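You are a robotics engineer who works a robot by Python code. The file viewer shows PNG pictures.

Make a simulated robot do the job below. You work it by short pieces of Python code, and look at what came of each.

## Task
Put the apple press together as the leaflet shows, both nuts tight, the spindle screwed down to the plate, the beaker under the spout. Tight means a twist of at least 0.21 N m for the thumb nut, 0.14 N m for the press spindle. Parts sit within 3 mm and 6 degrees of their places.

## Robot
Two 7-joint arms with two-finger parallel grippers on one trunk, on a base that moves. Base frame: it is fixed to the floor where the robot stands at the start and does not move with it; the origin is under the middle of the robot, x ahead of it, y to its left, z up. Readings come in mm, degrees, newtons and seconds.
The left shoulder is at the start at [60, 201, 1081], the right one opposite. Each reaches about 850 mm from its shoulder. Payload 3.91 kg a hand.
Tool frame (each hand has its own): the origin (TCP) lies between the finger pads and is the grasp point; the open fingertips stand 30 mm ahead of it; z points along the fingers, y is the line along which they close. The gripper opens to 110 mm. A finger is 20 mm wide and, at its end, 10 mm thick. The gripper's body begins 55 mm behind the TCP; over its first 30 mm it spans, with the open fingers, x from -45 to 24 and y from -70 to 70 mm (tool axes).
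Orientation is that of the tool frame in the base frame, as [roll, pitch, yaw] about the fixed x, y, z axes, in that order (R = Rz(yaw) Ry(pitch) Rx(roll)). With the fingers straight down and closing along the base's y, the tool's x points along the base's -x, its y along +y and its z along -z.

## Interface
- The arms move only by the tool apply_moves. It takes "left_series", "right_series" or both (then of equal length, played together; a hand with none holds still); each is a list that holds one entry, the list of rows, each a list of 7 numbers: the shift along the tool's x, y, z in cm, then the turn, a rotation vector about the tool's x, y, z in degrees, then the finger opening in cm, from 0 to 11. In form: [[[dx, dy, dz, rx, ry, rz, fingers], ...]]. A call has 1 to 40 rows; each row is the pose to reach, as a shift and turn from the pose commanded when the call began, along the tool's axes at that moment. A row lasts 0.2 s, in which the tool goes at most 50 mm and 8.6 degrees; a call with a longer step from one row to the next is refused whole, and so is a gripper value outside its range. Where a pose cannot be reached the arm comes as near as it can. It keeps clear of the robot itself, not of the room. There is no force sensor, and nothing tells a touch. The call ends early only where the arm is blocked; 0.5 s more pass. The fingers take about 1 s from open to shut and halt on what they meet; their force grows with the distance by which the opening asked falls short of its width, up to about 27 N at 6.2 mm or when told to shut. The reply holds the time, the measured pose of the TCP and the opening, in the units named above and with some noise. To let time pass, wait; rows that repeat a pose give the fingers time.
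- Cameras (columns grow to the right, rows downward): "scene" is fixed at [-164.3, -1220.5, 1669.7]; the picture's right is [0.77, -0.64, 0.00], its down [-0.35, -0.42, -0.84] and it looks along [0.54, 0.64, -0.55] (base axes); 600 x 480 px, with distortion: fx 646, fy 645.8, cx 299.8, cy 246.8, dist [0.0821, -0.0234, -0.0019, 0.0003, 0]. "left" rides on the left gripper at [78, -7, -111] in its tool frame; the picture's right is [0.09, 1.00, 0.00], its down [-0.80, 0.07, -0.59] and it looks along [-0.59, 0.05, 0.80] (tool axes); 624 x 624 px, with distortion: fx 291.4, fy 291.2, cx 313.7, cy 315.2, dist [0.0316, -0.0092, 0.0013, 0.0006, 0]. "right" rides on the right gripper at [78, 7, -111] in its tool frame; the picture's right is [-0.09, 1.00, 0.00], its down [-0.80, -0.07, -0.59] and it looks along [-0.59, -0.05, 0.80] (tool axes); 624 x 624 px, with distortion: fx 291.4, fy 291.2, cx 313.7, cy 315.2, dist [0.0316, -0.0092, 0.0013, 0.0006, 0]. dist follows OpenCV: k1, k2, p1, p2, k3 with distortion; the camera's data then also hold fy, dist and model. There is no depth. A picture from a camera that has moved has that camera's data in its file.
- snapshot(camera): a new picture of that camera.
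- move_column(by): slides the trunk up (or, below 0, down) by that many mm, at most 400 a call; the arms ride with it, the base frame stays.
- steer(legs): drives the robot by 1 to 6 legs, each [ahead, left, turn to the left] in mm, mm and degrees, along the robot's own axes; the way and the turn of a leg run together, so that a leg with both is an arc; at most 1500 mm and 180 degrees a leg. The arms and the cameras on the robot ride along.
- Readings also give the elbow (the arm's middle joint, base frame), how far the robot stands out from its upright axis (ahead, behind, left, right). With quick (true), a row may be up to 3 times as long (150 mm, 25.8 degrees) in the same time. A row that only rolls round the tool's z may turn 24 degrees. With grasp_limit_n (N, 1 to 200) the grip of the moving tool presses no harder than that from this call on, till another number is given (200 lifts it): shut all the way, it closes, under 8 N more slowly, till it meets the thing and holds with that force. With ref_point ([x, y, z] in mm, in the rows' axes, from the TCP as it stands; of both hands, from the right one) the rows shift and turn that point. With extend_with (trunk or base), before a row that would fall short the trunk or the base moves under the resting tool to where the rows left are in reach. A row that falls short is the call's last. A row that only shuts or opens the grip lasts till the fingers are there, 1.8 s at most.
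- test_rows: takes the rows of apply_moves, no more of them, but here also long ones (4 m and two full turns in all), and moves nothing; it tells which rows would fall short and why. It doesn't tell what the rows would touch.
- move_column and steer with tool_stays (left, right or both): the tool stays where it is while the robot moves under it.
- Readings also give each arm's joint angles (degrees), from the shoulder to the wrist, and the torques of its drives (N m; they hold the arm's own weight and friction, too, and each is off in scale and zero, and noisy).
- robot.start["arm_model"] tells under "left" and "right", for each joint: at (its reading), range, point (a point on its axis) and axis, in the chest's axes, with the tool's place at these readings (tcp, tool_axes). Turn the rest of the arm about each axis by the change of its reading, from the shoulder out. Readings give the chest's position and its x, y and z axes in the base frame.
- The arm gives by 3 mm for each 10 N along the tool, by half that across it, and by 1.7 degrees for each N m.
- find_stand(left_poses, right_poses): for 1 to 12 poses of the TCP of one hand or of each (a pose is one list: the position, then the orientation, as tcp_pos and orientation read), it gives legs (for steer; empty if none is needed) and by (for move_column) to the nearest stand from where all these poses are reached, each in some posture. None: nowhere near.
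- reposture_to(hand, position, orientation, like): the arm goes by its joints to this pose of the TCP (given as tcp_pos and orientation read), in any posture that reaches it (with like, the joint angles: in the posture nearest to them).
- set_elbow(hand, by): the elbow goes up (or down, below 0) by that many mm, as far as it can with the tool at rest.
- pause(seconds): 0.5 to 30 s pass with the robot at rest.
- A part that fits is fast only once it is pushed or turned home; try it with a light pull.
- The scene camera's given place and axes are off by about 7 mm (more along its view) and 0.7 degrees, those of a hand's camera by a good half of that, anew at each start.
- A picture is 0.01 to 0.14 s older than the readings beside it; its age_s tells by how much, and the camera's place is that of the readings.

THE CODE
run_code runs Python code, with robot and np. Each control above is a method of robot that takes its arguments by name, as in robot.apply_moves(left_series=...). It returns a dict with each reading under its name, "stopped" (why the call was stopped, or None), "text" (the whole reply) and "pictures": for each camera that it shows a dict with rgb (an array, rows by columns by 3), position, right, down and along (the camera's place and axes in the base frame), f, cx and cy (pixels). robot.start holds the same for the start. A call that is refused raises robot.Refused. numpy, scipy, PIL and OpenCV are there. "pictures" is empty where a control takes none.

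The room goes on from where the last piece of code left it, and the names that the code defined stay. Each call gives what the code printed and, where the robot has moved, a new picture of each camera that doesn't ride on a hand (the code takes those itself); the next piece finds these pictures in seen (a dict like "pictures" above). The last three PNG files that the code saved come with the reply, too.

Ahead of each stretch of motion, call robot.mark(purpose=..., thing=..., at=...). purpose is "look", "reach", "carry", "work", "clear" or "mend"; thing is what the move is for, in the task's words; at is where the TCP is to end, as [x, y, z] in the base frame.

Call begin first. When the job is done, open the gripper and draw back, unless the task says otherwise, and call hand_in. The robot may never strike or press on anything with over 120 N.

Request:
begin()

```text
The code runs in /workdir/runs/start0.
clock: 0.0
left_tcp_pos: [376.2, 20.5, 1135.7]
left_orientation: [-179.9, 0.0, 179.8]
left_grip_width: 110.0
left_joint angles: [-38.7, 21.7, 0.9, 93.4, -16.1, 78.4, 44.5]
left_joint torques: [-3.43, -9.29, 1.8, -5.26, 0.22, -0.07, 0.05]
left_elbow: [158.1, 234.0, 1402.8]
right_tcp_pos: [350.4, -357.0, 1187.9]
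right_orientation: [179.9, 0.1, 179.8]
right_grip_width: 110.0
right_joint angles: [26.3, -3.7, 17.4, 91.7, -18.7, 88.6, -8.9]
right_joint torques: [-2.78, -10.5, 2.02, -5.78, 0.01, 0.06, -0.02]
right_elbow: [39.8, -303.8, 1399.6]
trunk travel left (down, up): [-525.0, 65.0]
robot x, y, heading: [-1.7, -2.6, 0.2]
stands out: [429.0, 287.0, 304.0, 428.0]
chest position: [0.4, -0.2, 1080.8]
chest axes: [[1.0, 0.0, -0.0012], [0.0, 1.0, 0.0007], [0.0012, -0.0007, 1.0]]
at 0 s; pictures: scene
```

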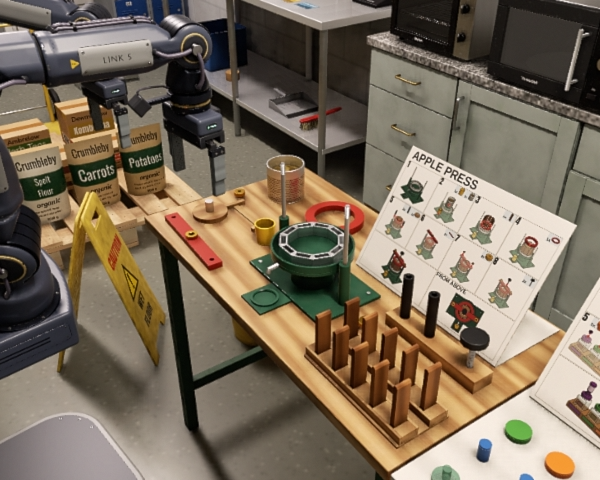

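```python
from PIL import Image
import cv2, json
print(robot.start.keys())
print(robot.start['text'])
print(robot.start['arm_model'])
def save(p,name,scale=1,crop=None):
    im=Image.fromarray(p['rgb'])
    if crop: im=im.crop(crop)
    if scale!=1: im=im.resize((int(im.width*scale),int(im.height*scale)),Image.LANCZOS)
    im.save(name)
S={}
for c in ['scene','left','right']:
    r=robot.snapshot(camera=c)
    S[c]=r['pictures'][c]
    print({k:v for k,v in S[c].items() if k!='rgb'})
save(S['scene'],'s.png',3,(130,130,600,480))
save(S['left'],'l.png',1.5)
save(S['right'],'r.png',1.5)
```

```text
dict_keys(['stopped', 'text', 'clock', 'left_tcp_pos', 'left_orientation', 'left_grip_width', 'left_joint angles', 'left_joint torques', 'left_elbow', 'right_tcp_pos', 'right_orientation', 'right_grip_width', 'right_joint angles', 'right_joint torques', 'right_elbow', 'trunk travel left (down, up)', 'robot x, y, heading', 'stands out', 'chest position', 'chest axes', 'pictures', 'arm_model'])
clock: 0.0
left_tcp_pos: [376.2, 20.5, 1135.7]
left_orientation: [-179.9, 0.0, 179.8]
left_grip_width: 110.0
left_joint angles: [-38.7, 21.7, 0.9, 93.4, -16.1, 78.4, 44.5]
left_joint torques: [-3.43, -9.29, 1.8, -5.26, 0.22, -0.07, 0.05]
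left_elbow: [158.1, 234.0, 1402.8]
right_tcp_pos: [350.4, -357.0, 1187.9]
right_orientation: [179.9, 0.1, 179.8]
right_grip_width: 110.0
right_joint angles: [26.3, -3.7, 17.4, 91.7, -18.7, 88.6, -8.9]
right_joint torques: [-2.78, -10.5, 2.02, -5.78, 0.01, 0.06, -0.02]
right_elbow: [39.8, -303.8, 1399.6]
trunk travel left (down, up): [-525.0, 65.0]
robot x, y, heading: [-1.7, -2.6, 0.2]
stands out: [429.0, 287.0, 304.0, 428.0]
chest position: [0.4, -0.2, 1080.8]
chest axes: [[1.0, 0.0, -0.0012], [0.0, 1.0, 0.0007], [0.0012, -0.0007, 1.0]]
{'left': {'at': [-38.66, 21.71, 0.93, 93.37, -16.06, 78.41, 44.48], 'range': [[-129.0, 129.0], [-84.0, 118.0], [-147.0, 147.0], [2.0, 152.0], [-164.0, 164.0], [-115.0, 115.0], [-172.0, 172.0]], 'point': [[58.9, 146.9, -151.0], [58.7, 202.1, 0.2], [87.9, 212.5, 96.7], [155.9, 236.7, 322.0], [225.6, 167.9, 302.2], [373.5, 21.8, 260.1], [373.7, 21.7, 190.1]], 'axis': [[-0.0011, 0.3435, 0.9392], [0.6251, 0.7333, -0.2675], [-0.2877, -0.1021, -0.9523], [0.6367, 0.7223, -0.2698], [-0.6973, 0.6888, 0.1985], [0.703, 0.7112, 0.0014], [-0.0027, 0.0007, 1.0]], 'slides': [False, False, False, False, False, False, False], 'tcp': [374.1, 21.6, 55.1], 'tool_axes': [[-1.0, 0.0032, -0.0027], [0.0032, 1.0, -0.0007], [0.0027, -0.0007, -1.0]]}, 'right': {'at': [26.3, -3.66, 17.38, 91.72, -18.66, 88.58, -8.88], 'range': [[-129.0, 129.0], [-84.0, 118.0], [-147.0, 147.0], [2.0, 152.0], [-164.0, 164.0], [-115.0, 115.0], [-172.0, 172.0]], 'point': [[58.9, -145.6, -150.8], [58.7, -200.7, 0.4], [52.8, -232.6, 96.5], [39.0, -307.1, 320.6], [137.6, -322.7, 318.3], [347.1, -355.8, 313.5], [347.2, -355.8, 243.5]], 'axis': [[0.0011, 0.3423, -0.9396], [0.4426, 0.8424, 0.3074], [-0.0583, -0.315, 0.9473], [0.1551, 0.9345, 0.3203], [0.9875, -0.156, -0.0229], [0.1561, 0.9877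, 0.0004], [0.002, 0.0001, -1.0]], 'slides': [False, False, False, False, False, False, False], 'tcp': [347.5, -355.8, 108.5], 'tool_axes': [[-1.0, 0.0017, -0.002], [0.0017, 1.0, 0.0001], [0.002, 0.0001, -1.0]]}}
{'position': array([ -164.3, -1220.5,  1669.7]), 'right': array([ 0.7653, -0.6437,  0.    ]), 'down': array([-0.3519, -0.4184, -0.8373]), 'along': array([ 0.539 ,  0.6408, -0.5467]), 'f': 646.0, 'cx': 299.8, 'cy': 246.8, 'fy': 645.8, 'dist': array([ 0.0821, -0.0234, -0.0019,  0.0003,  0.    ]), 'model': 'radial', 'age_s': 0.021}
{'position': array([ 297. ,   15.2, 1246.8]), 'right': array([-0.0854,  0.9963,  0.0016]), 'down': array([0.8017, 0.0677, 0.5939]), 'along': array([ 0.5916,  0.052 , -0.8046]), 'f': 291.4, 'cx': 313.7, 'cy': 315.2, 'fy': 291.2, 'dist': array([ 0.0316, -0.0092,  0.0013,  0.0006,  0.    ]), 'model': 'radial', 'age_s': 0.035}
{'position': array([ 271.6, -349.6, 1299.5]), 'right': array([0.0899, 0.996 , 0.0023]), 'down': array([ 0.8018, -0.0737,  0.593 ]), 'along': array([ 0.5907, -0.0515, -0.8051]), 'f': 291.4, 'cx': 313.7, 'cy': 315.2, 'fy': 291.2, 'dist': array([ 0.0316, -0.0092,  0.0013,  0.0006,  0.    ]), 'model': 'radial', 'age_s': 0.047}
at 0 s; pictures: s.png, l.png, r.png
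```

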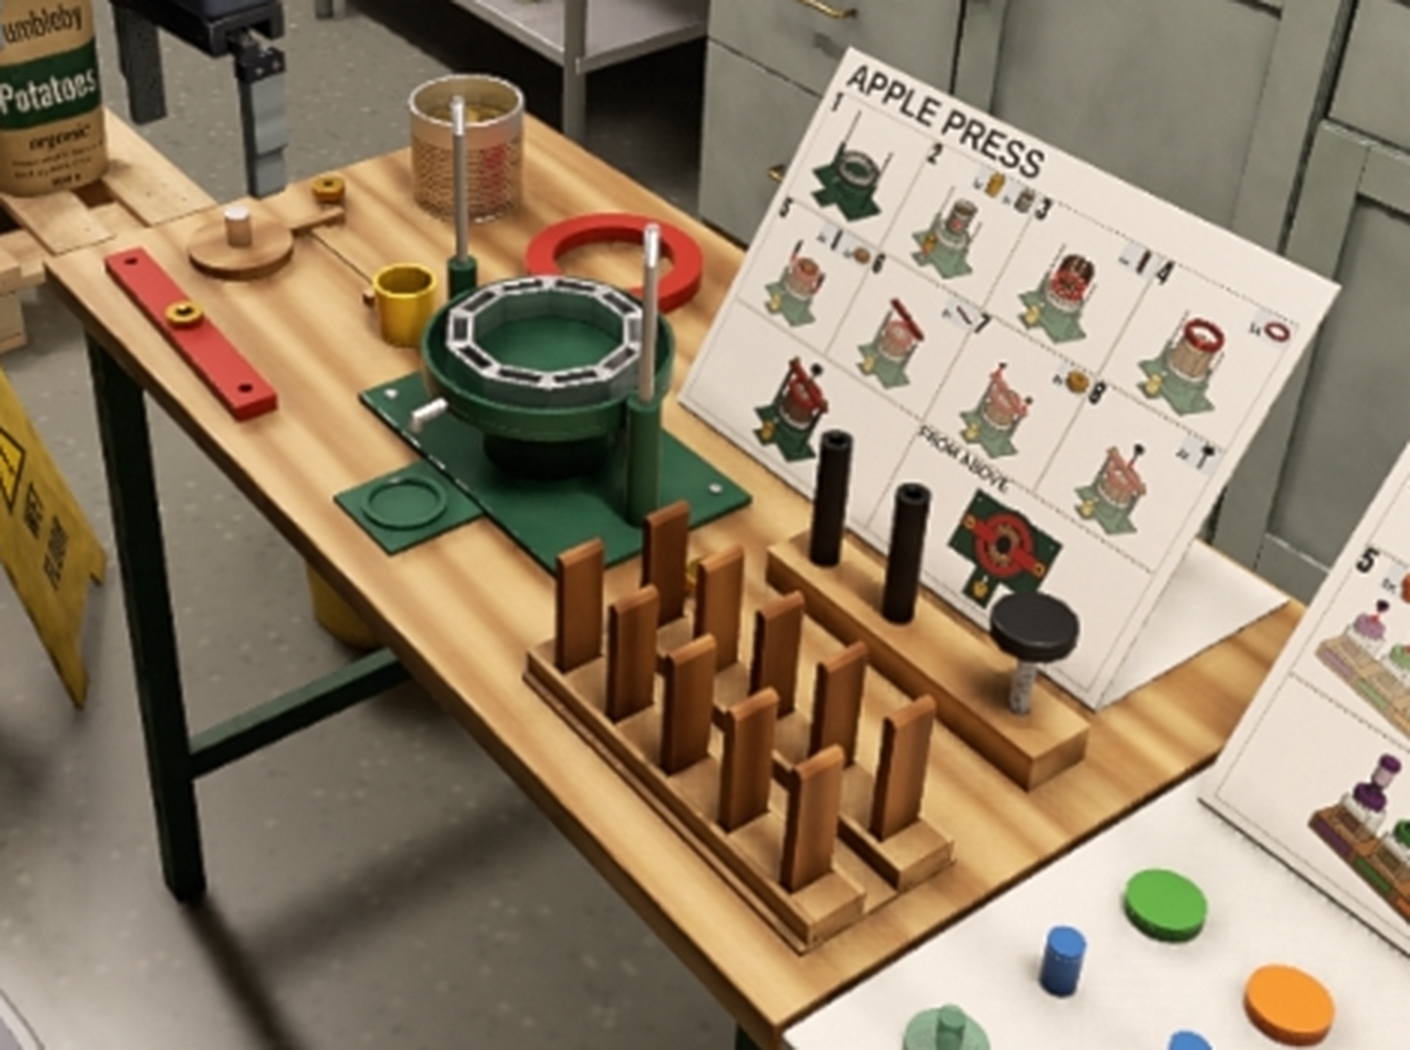

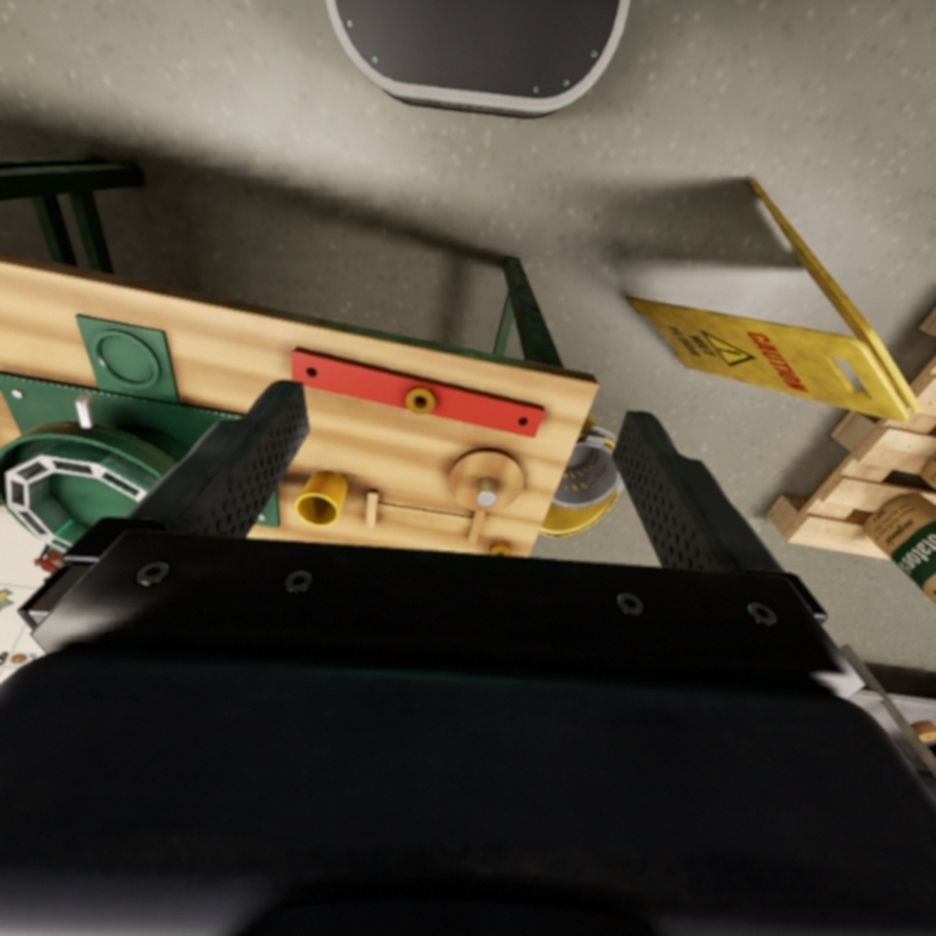

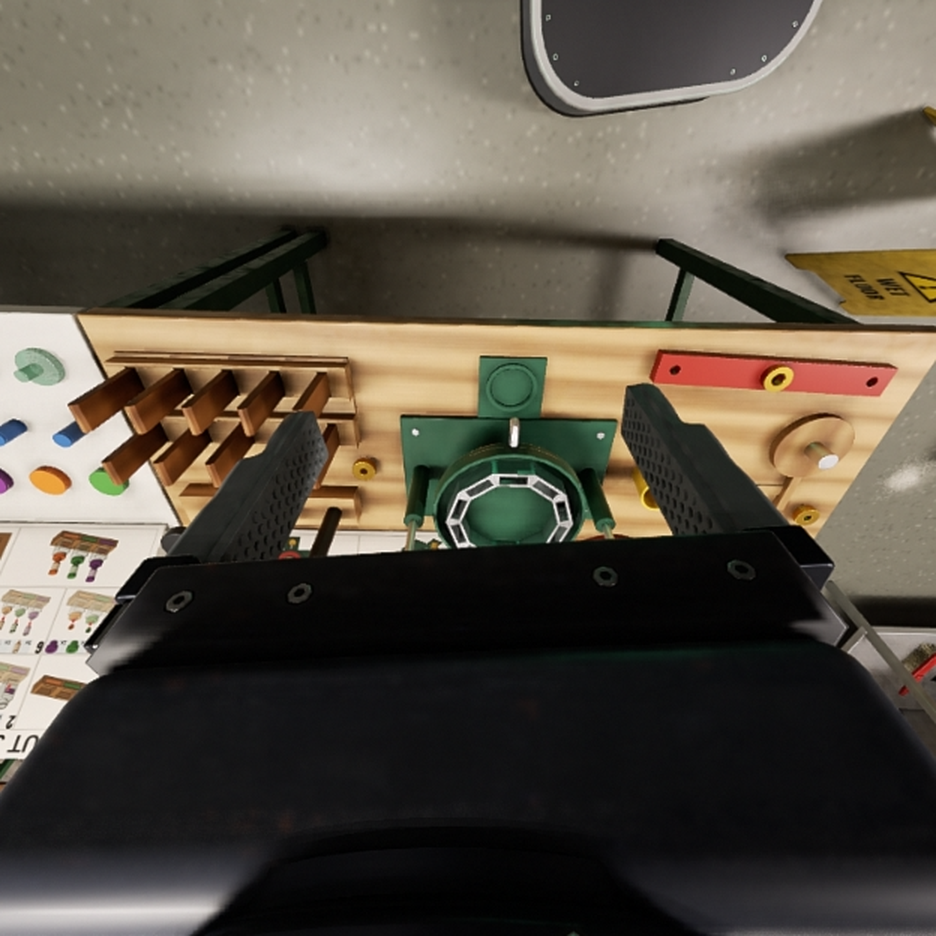

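```python
def avg(cam,n=8):
    ps=[robot.snapshot(camera=cam)['pictures'][cam] for i in range(n)]
    p=dict(ps[-1]); p['rgb']=np.clip(np.mean([q['rgb'].astype(float) for q in ps],0)+.5,0,255).astype(np.uint8)
    for k in ['position','right','down','along']:
        p[k]=np.mean([q[k] for q in ps],0)
    return p
S0=avg('scene',16); L0=avg('left',8); R0=avg('right',8)
src=np.float32([[413,146],[577,225],[495,366],[357,264]])
W,H=1400,1150
M=cv2.getPerspectiveTransform(src,np.float32([[0,0],[W,0],[W,H],[0,H]]))
Image.fromarray(cv2.warpPerspective(S0['rgb'],M,(W,H),flags=cv2.INTER_LANCZOS4)).save('leaf.png')
save(S0,'s.png',6,(150,145,390,330))
save(S0,'s2.png',6,(290,260,510,460))
```

```text
at 0 s; pictures: leaf.png, s.png, s2.png
```

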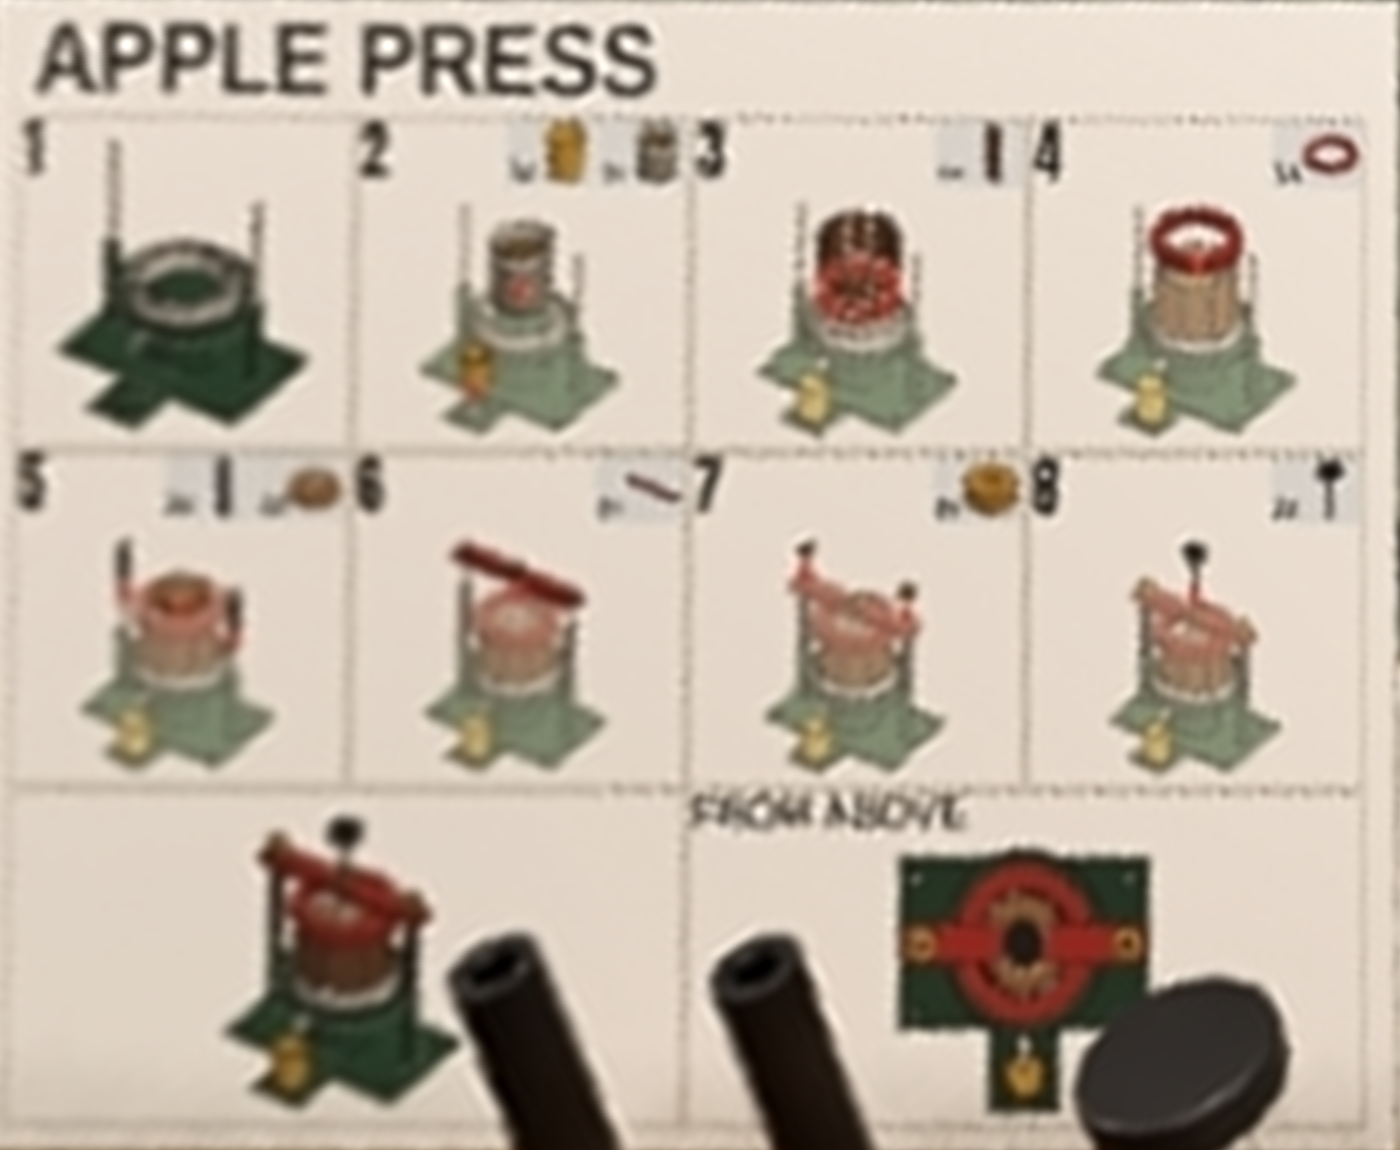

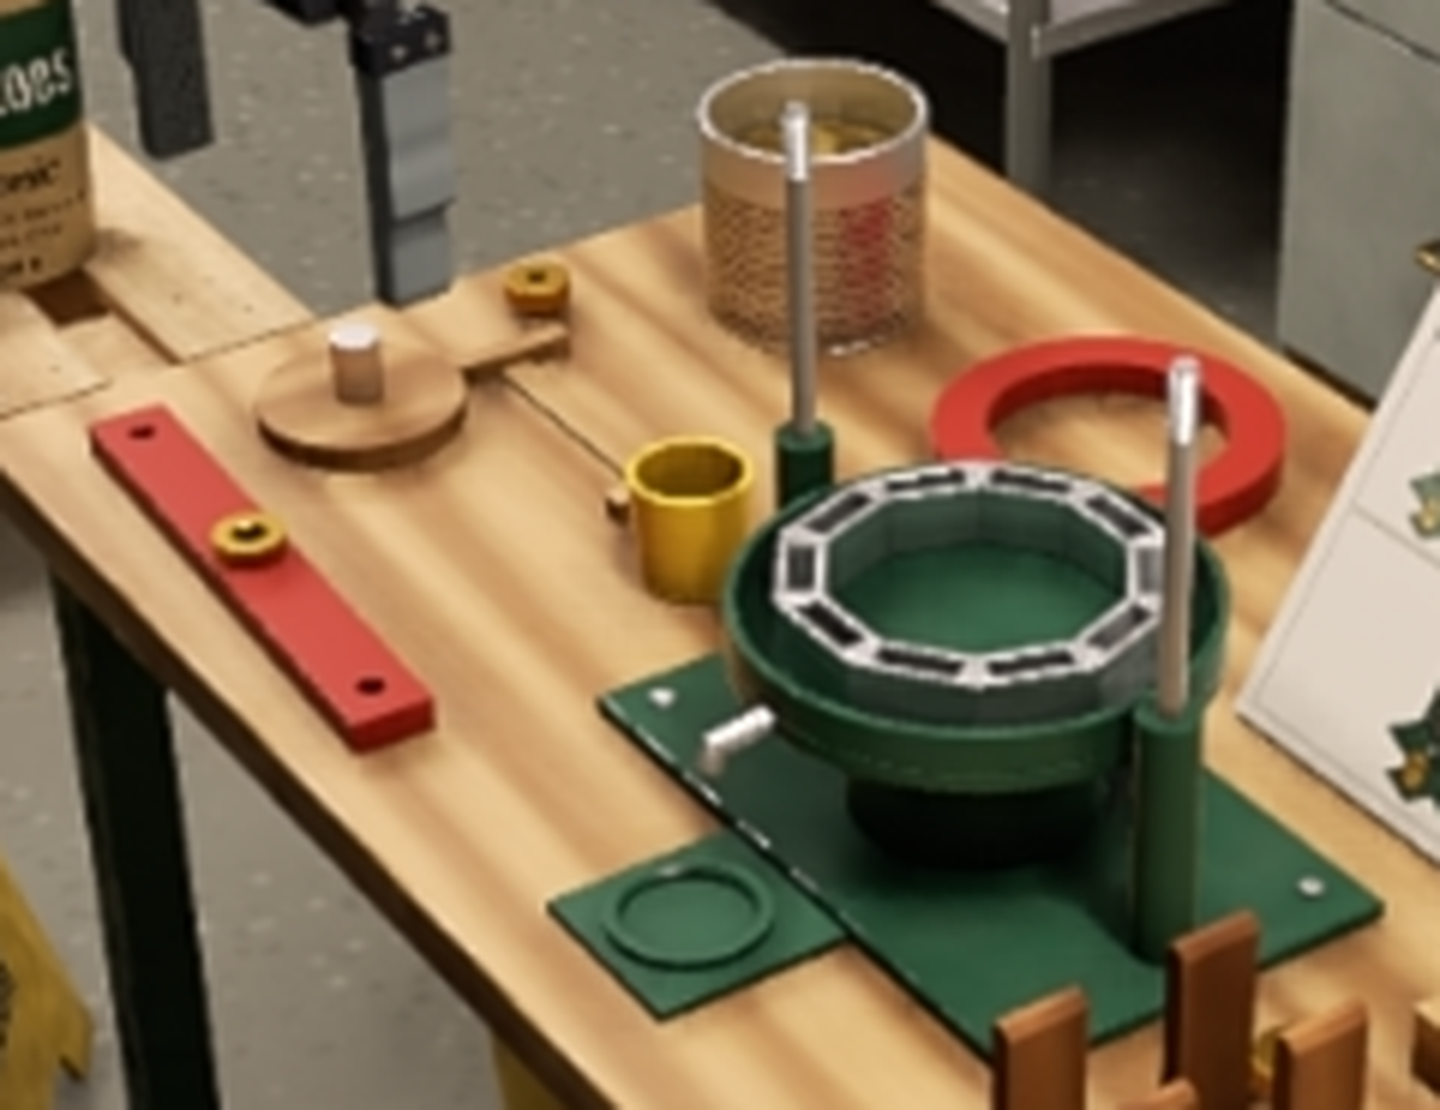

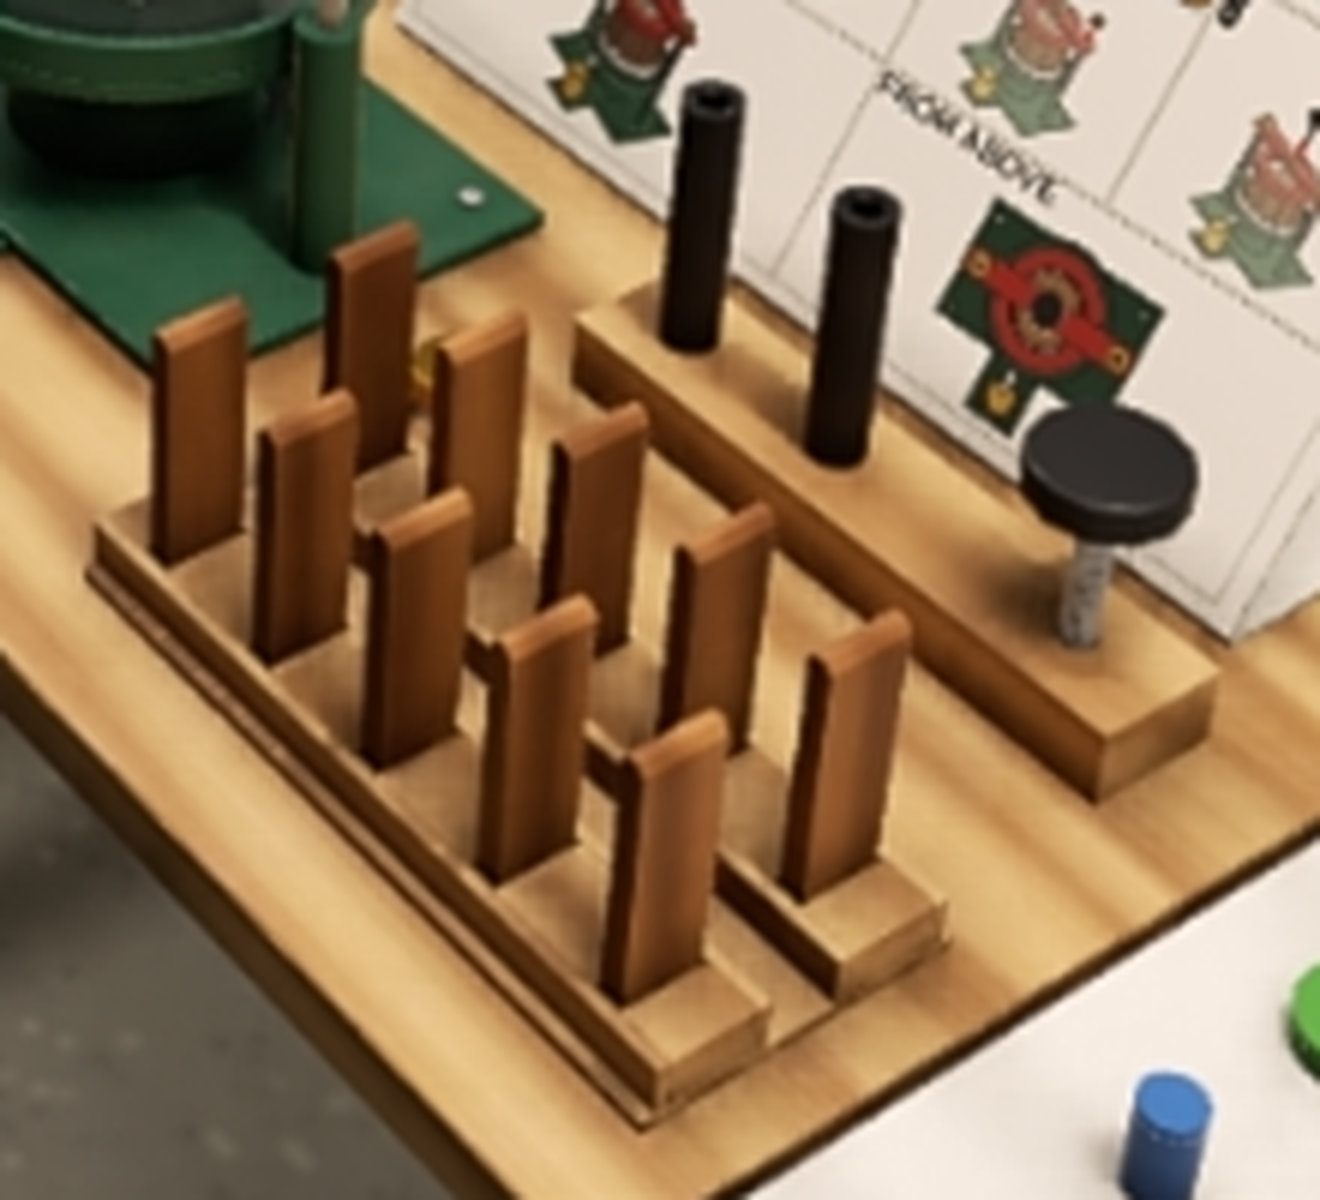

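```python
from PIL import ImageDraw
from scipy.spatial.transform import Rotation as Rot
from scipy.optimize import least_squares
def Kof(p): return np.array([[p['f'],0,p['cx']],[0,p['fy'],p['cy']],[0,0,1]])
def Rof(p):
    R=np.array([p['right'],p['down'],p['along']]); u,s,vt=np.linalg.svd(R); return u@vt
def proj(p,X):
    X=np.atleast_2d(np.array(X,float)); c=(X-p['position'])@Rof(p).T
    x=c[:,0]/c[:,2]; y=c[:,1]/c[:,2]; k1,k2,p1,p2,k3=p['dist']; r2=x*x+y*y
    f=1+k1*r2+k2*r2*r2
    xd=x*f+2*p1*x*y+p2*(r2+2*x*x); yd=y*f+p1*(r2+2*y*y)+2*p2*x*y
    return np.stack([p['f']*xd+p['cx'],p['fy']*yd+p['cy']],1)
def ray(p,uv):
    n=cv2.undistortPoints(np.array(uv,float).reshape(-1,1,2),Kof(p),np.array(p['dist'])).reshape(-1,2)
    d=np.c_[n,np.ones(len(n))]@Rof(p); return d/np.linalg.norm(d,axis=1,keepdims=True)
def onz(p,uv,z):
    d=ray(p,uv); t=(z-p['position'][2])/d[:,2]; r=p['position']+d*t[:,None]
    return r[0] if len(r)==1 else r
def tri(*obs):
    A=np.zeros((3,3)); b=np.zeros(3)
    for p,uv in obs:
        d=ray(p,uv)[0]; M=np.eye(3)-np.outer(d,d); A+=M; b+=M@p['position']
    X=np.linalg.solve(A,b)
    return X,[np.round(proj(p,X)[0]-uv,1) for p,uv in obs]
def zoom(p,name,crop,scale,pts=None,lines=None,grid=10,gain=1,gamma=1):
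    rgb=p['rgb']
    if gain!=1 or gamma!=1: rgb=np.clip(255*(gain*rgb/255.)**gamma,0,255).astype(np.uint8)
    im=Image.fromarray(rgb).crop(crop); im=im.resize((int(im.width*scale),int(im.height*scale)),Image.BICUBIC)
    d=ImageDraw.Draw(im)
    T=lambda u,v:((u-crop[0]+.5)*scale,(v-crop[1]+.5)*scale)
    if grid:
        for u in range(-(-crop[0]//grid)*grid,crop[2],grid):
            x=T(u,0)[0]; d.line([x,0,x,6],fill=(0,255,255)); 
            if u%(2*grid)==0: d.text((x+2,6),str(u),fill=(0,255,255))
        for v in range(-(-crop[1]//grid)*grid,crop[3],grid):
            y=T(0,v)[1]; d.line([0,y,6,y],fill=(0,255,255))
            if v%(2*grid)==0: d.text((8,y-4),str(v),fill=(0,255,255))
    if pts is not None:
        for u,v in proj(p,pts):
            x,y=T(u,v); d.line([x-4,y,x+4,y],fill=(255,0,255)); d.line([x,y-4,x,y+4],fill=(255,0,255))
    if lines is not None:
        for l in lines:
            d.line([T(u,v) for u,v in proj(p,l)],fill=(0,255,255))
    if name: im.save(name)
    return im
def unz(crop,scale,x,y): return (x/scale+crop[0]-.5,y/scale+crop[1]-.5)
np.set_printoptions(precision=2,suppress=True,linewidth=150)
zoom(R0,'a.png',(30,200,300,390),5)
zoom(R0,'b.png',(250,200,620,390),4)
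zoom(L0,'c.png',(0,190,410,390),3.5)
```

```text
at 0 s; pictures: a.png, b.png, c.png
```

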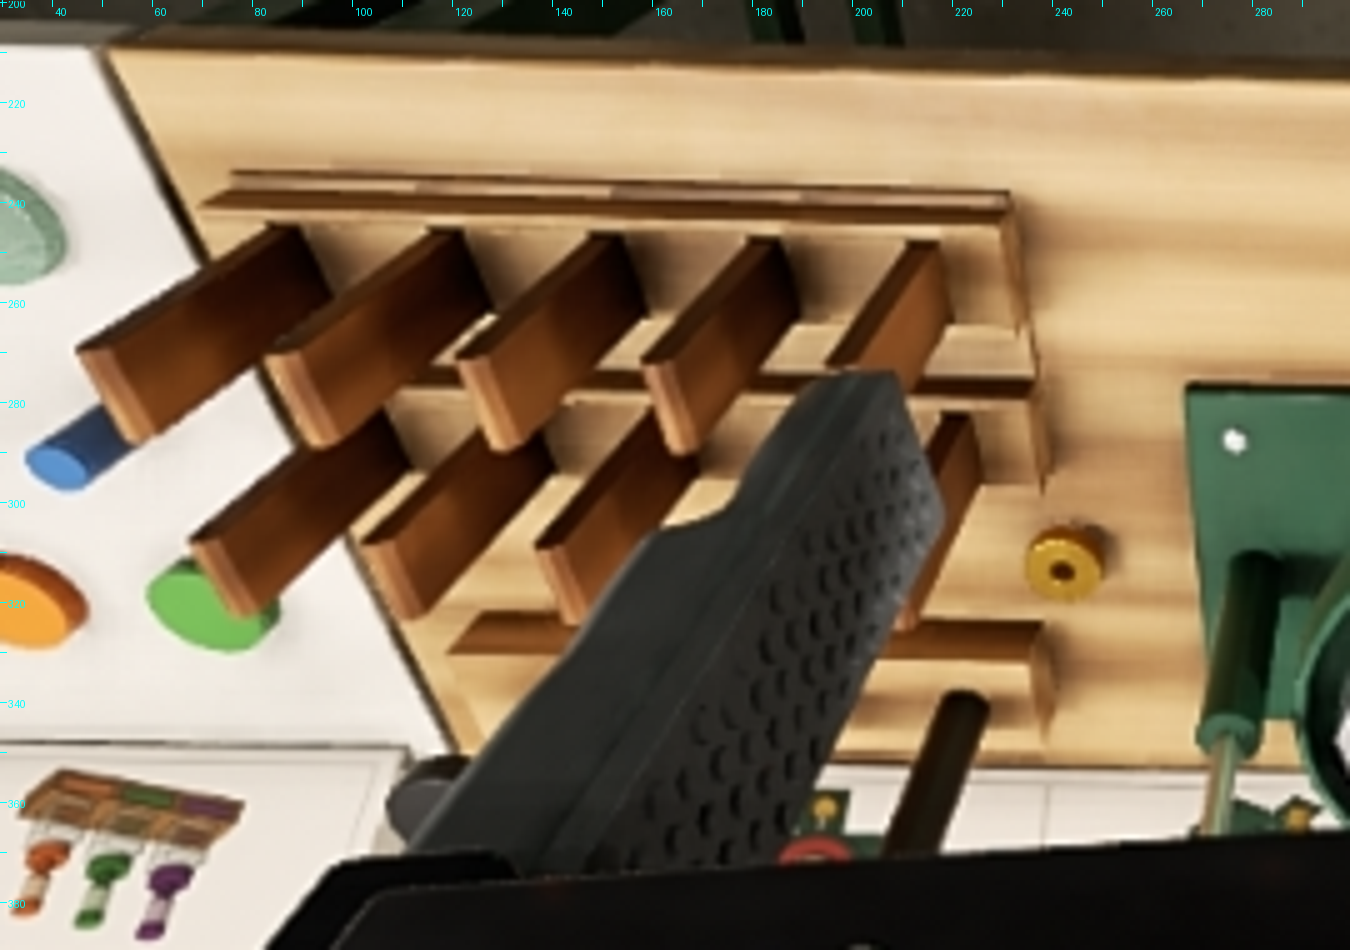

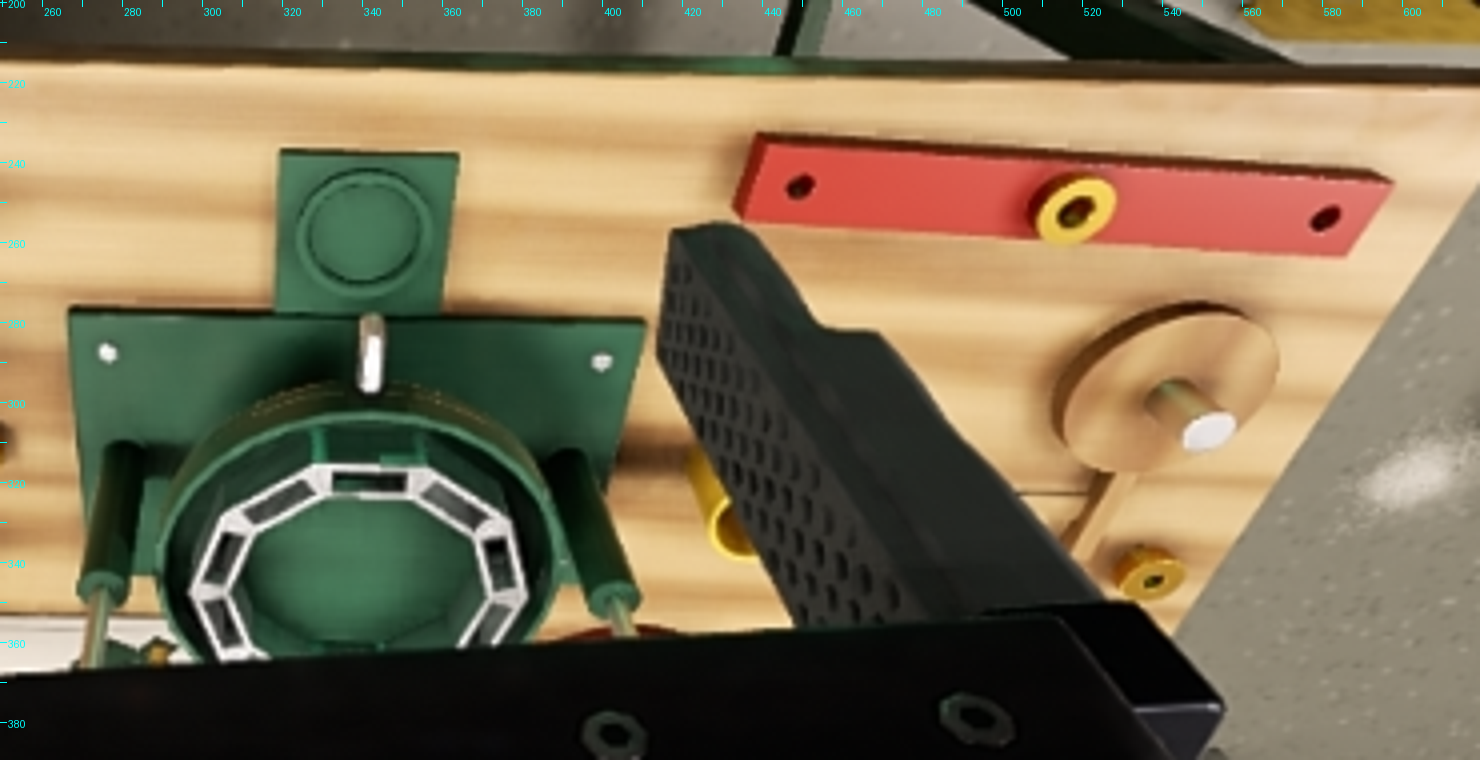

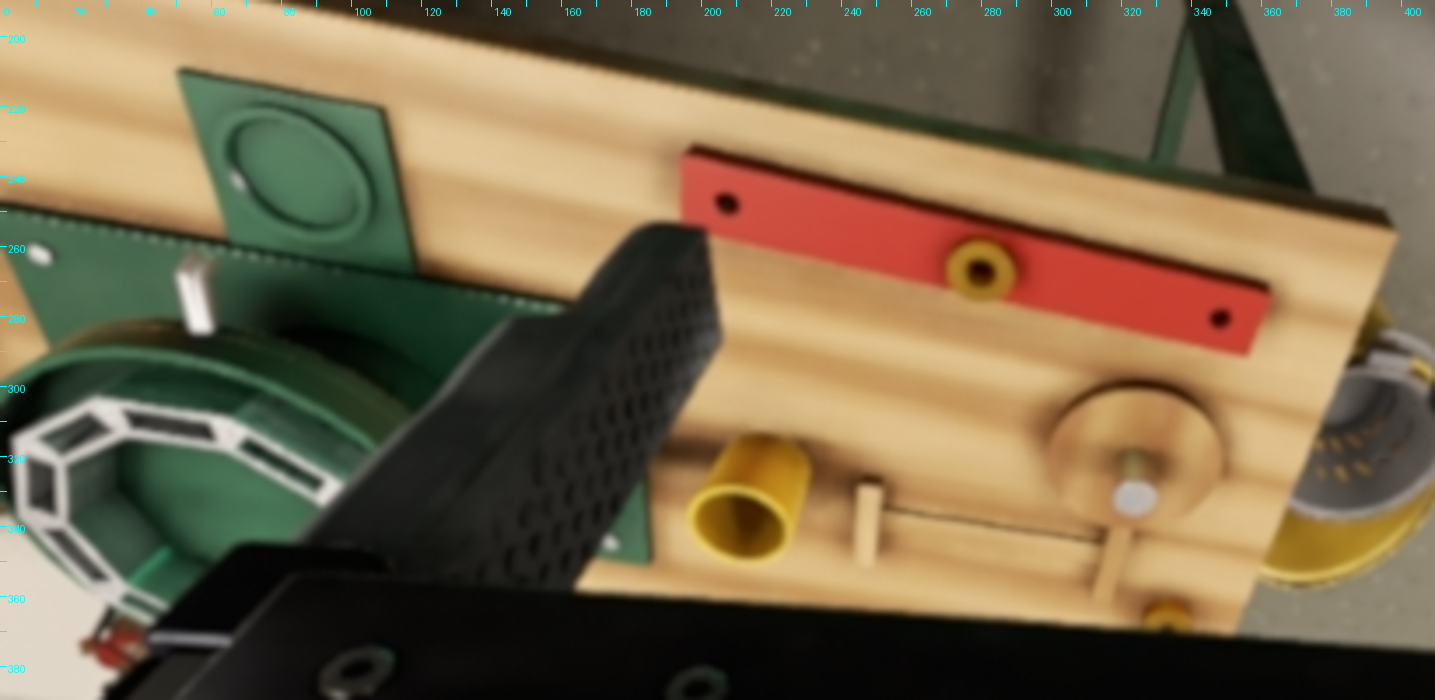

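```python
s1=lambda x,y:unz((150,145),6,x,y); s2=lambda x,y:unz((290,260),6,x,y)
ra=lambda x,y:unz((30,200),5,x,y); rb=lambda x,y:unz((250,200),4,x,y); lc=lambda x,y:unz((0,190),3.5,x,y)
OBS={'bhL':{'S':s1(142,432),'R':rb(1325,218),'L':lc(1219,318)},
'bhR':{'S':s1(371,685),'R':rb(800,186),'L':lc(727,203)},
'boss':{'S':s1(248,531),'R':rb(1076,210),'L':lc(981,270)},
'knob':{'S':s1(355,336),'R':rb(1210,430),'L':lc(1135,497)},
'nutL':{'S':s1(537,277),'R':rb(1153,580)},
'beaker':{'S':s1(689,470),'L':lc(741,524)},
'boltFL':{'S':s1(662,695),'R':rb(601,361)},
'boltFR':{'R':rb(107,352),'L':lc(40,254)},
'tabL':{'S':s1(548,906),'R':rb(459,154),'L':lc(384,108)},
'tabR':{'S':s1(661,1016),'R':rb(281,150),'L':lc(179,70)},
'baseFL':{'S':s1(598,697),'R':rb(645,321)},
'seat':{'S':s1(686,911),'R':rb(364,233),'L':lc(297,173)},
'f2':{'S':s2(308,412),'R':ra(668,407)},
'f3':{'S':s2(421,510),'R':ra(490,403)},
'f4':{'S':s2(543,617),'R':ra(303,399)},
'f5':{'S':s2(678,735),'R':ra(113,395)},
'b4':{'S':s2(724,525),'R':ra(396,580)},
'b5':{'S':s2(860,634),'R':ra(224,577)},
'blue':{'S':s2(1172,1101),'R':ra(58,468)},
'slot0':{'S':s1(830,623),'R':rb(369,482),'L':lc(172,427)},
'postR':{'S':s1(1170,712),'R':rb(102,587)},
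'postL':{'S':s1(804,433),'R':rb(614,598)},
}
C={'S':S0,'R':R0,'L':L0}
for k,o in OBS.items(): print(k,*tri(*[(C[c],uv) for c,uv in o.items()]))
def adj(p,v):
    q=dict(p); R=Rof(p); q['position']=p['position']+v[:3]@R
    Rn=Rot.from_rotvec(np.radians(v[3:6])).as_matrix()@R
    q['right'],q['down'],q['along']=Rn; return q
names=list(OBS); X0=np.array([tri(*[(C[c],uv) for c,uv in OBS[k].items()])[0] for k in names])
def res(x):
    cs={c:adj(C[c],x[6*i:6*i+6]) for i,c in enumerate('SRL')}; X=x[18:].reshape(-1,3); r=[]
    for k,P in zip(names,X):
        for c,uv in OBS[k].items(): r+=list((proj(cs[c],P)[0]-uv)/.35)
    r+=list(x[:6]/[4,4,7,.4,.4,.4])+list(x[6:12]/[2.3,2.3,3,.25,.25,.25])+list(x[12:18]/[2.3,2.3,3,.25,.25,.25])
    g=dict(zip(names,X))
    for a,b in [('bhL','bhR'),('tabL','tabR'),('f2','f5'),('f5','b5'),('f3','b4'),('postL','postR'),('boltFL','boltFR')]: r.append((g[a][2]-g[b][2])/.3)
    return np.array(r)
sol=least_squares(res,np.r_[np.zeros(18),X0.ravel()])
print(sol.cost,sol.x[:18].reshape(3,6))
G=dict(zip(names,sol.x[18:].reshape(-1,3)))
for k in G: print(k,G[k])
CAL={'scene':sol.x[:6],'right':sol.x[6:12],'left':sol.x[12:18]}
Sa,Ra,La=adj(S0,CAL['scene']),adj(R0,CAL['right']),adj(L0,CAL['left'])
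```

```text
bhL [525.95  93.27 822.8 ] [array([ 4., -2.]), array([ 2.4, -3.2]), array([ 0.8, -3.3])]
bhR [ 490.81 -131.57  821.24] [array([ 3.2, -1.5]), array([ 1.8, -3. ]), array([ 0. , -2.1])]
boss [507.7  -18.94 831.83] [array([ 3.5, -1.6]), array([ 2.4, -3.1]), array([ 0.3, -2.4])]
knob [613.8   60.42 853.39] [array([ 3.2, -2.2]), array([ 2.3, -2.7]), array([-0.1, -2.8])]
nutL [712.44  70.84 844.08] [array([ 1.6, -2.1]), array([-0.3, -3.5])]
beaker [ 641.54 -132.21  861.14] [array([ 1. , -1.4]), array([ 0.3, -2.5])]
boltFL [ 568.82 -211.44  824.  ] [array([ 2. , -1.5]), array([ 0.5, -3. ])]
boltFR [ 551.81 -446.27  815.3 ] [array([-0.1, -1.1]), array([0. , 1.3])]
tabL [ 468.64 -275.76  807.14] [array([ 2.6, -1.2]), array([ 1.2, -2.7]), array([-0.3, -1. ])]
tabR [ 460.13 -353.5   807.85] [array([ 2.1, -1.1]), array([ 0.8, -2.3]), array([-0.3, -0.7])]
baseFL [ 552.32 -191.41  819.23] [array([ 1.9, -1.3]), array([ 0.6, -2.8])]
seat [ 499.04 -318.31  814.27] [array([ 2.3, -1. ]), array([ 1.4, -2.5]), array([-0.8, -0.6])]
f2 [ 464.78 -589.31  918.45] [array([ 1.1, -1. ]), array([ 0.1, -1.7])]
f3 [ 460.03 -641.2   917.57] [array([ 0.8, -0.8]), array([ 0.1, -1.3])]
f4 [ 454.45 -694.5   917.52] [array([ 0.6, -0.6]), array([ 0.1, -1. ])]
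f5 [ 449.22 -748.84  916.88] [array([ 0.4, -0.4]), array([ 0. , -0.6])]
b4 [ 520.82 -701.27  917.52] [array([ 0.4, -0.4]), array([ 0. , -0.6])]
b5 [ 515.6  -754.93  917.15] [array([ 0.1, -0.2]), array([ 0. , -0.2])]
blue [ 515.   -872.51  835.57] [array([ 0.1, -0.1]), array([ 0. , -0.1])]
slot0 [ 561.32 -325.85  917.18] [array([ 2.3, -1.3]), array([ 1.7, -2.5]), array([-1.5, -1.1])]
postR [ 607.65 -446.77  920.7 ] [array([ 0.6, -0.8]), array([ 0. , -1.2])]
postL [ 626.4  -226.57  926.4 ] [array([ 1. , -1.4]), array([-0.1, -2.3])]
13.597375172360373 [[ 0.49  3.15  0.8  -0.13 -0.5  -0.66]
 [ 1.02  0.77 -1.52 -0.02  0.27  0.1 ]
 [-0.52 -0.18  0.32  0.02 -0.01  0.46]]
bhL [533.39  92.61 819.46]
bhR [ 496.7  -134.16  819.42]
boss [514.27 -20.68 829.1 ]
knob [624.39  61.85 847.28]
nutL [744.86  94.05 820.37]
beaker [ 654.45 -135.89  855.43]
boltFL [ 580.94 -210.64  815.41]
boltFR [ 554.31 -448.33  815.37]
tabL [ 473.69 -279.07  805.93]
tabR [ 465.1  -357.4   806.02]
baseFL [ 563.01 -191.15  812.33]
seat [ 504.76 -321.99  811.76]
f2 [ 469.45 -595.05  915.74]
f3 [ 463.86 -647.35  915.4 ]
f4 [ 457.46 -700.96  915.99]
f5 [ 451.5  -755.56  915.7 ]
b4 [ 524.68 -708.24  915.38]
b5 [ 518.58 -762.11  915.63]
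blue [ 516.18 -879.61  834.59]
slot0 [ 569.11 -329.74  913.81]
postR [ 617.89 -450.91  914.41]
postL [ 644.33 -222.95  914.43]
at 0 s; pictures: none, as the robot has not moved
```

```python
PC=(G['postL']+G['postR'])/2
v=G['postL']-G['postR']; v[2]=0; v/=np.linalg.norm(v); u=np.array([v[1],-v[0],0]); print(PC,u,np.degrees(np.arctan2(u[1],u[0])))
def T(X): X=np.array(X); return np.array([(X-PC)@u,(X-PC)@v,X[2]])
def B(a,b,z): r=PC+a*u+b*v; r[2]=z; return r
for k in G: print(k,T(G[k]))
zoom(Sa,'a.png',(255,145,375,245),11)
zoom(Sa,'b.png',(235,195,385,320),9)
```

```text
[ 631.11 -336.93  914.42] [ 0.99 -0.12  0.  ] -6.615087418130504
bhL [-146.55  415.42  819.46]
bhR [-156.87  185.94  819.42]
boss [-152.49  300.69  829.1 ]
knob [-52.62 395.35 847.28]
nutL [ 63.35 441.22 820.37]
beaker [  0.03 202.39 855.43]
boltFL [-64.39 119.67 815.41]
boltFR [ -63.46 -119.5   815.37]
tabL [-163.04   39.34  805.93]
tabR [-162.55  -39.46  806.02]
baseFL [-84.44 136.97 812.33]
seat [-127.23    0.29  811.76]
f2 [-130.85 -275.02  915.74]
f3 [-130.38 -327.62  915.4 ]
f4 [-130.55 -381.6   915.99]
f5 [-130.19 -436.53  915.7 ]
b4 [ -62.95 -381.1   915.38]
b5 [ -62.8  -435.31  915.63]
blue [ -51.65 -552.31  834.59]
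slot0 [-62.41   0.01 913.81]
postR [   0.   -114.74  914.41]
postL [  0.   114.74 914.43]
at 0 s; pictures: a.png, b.png
```

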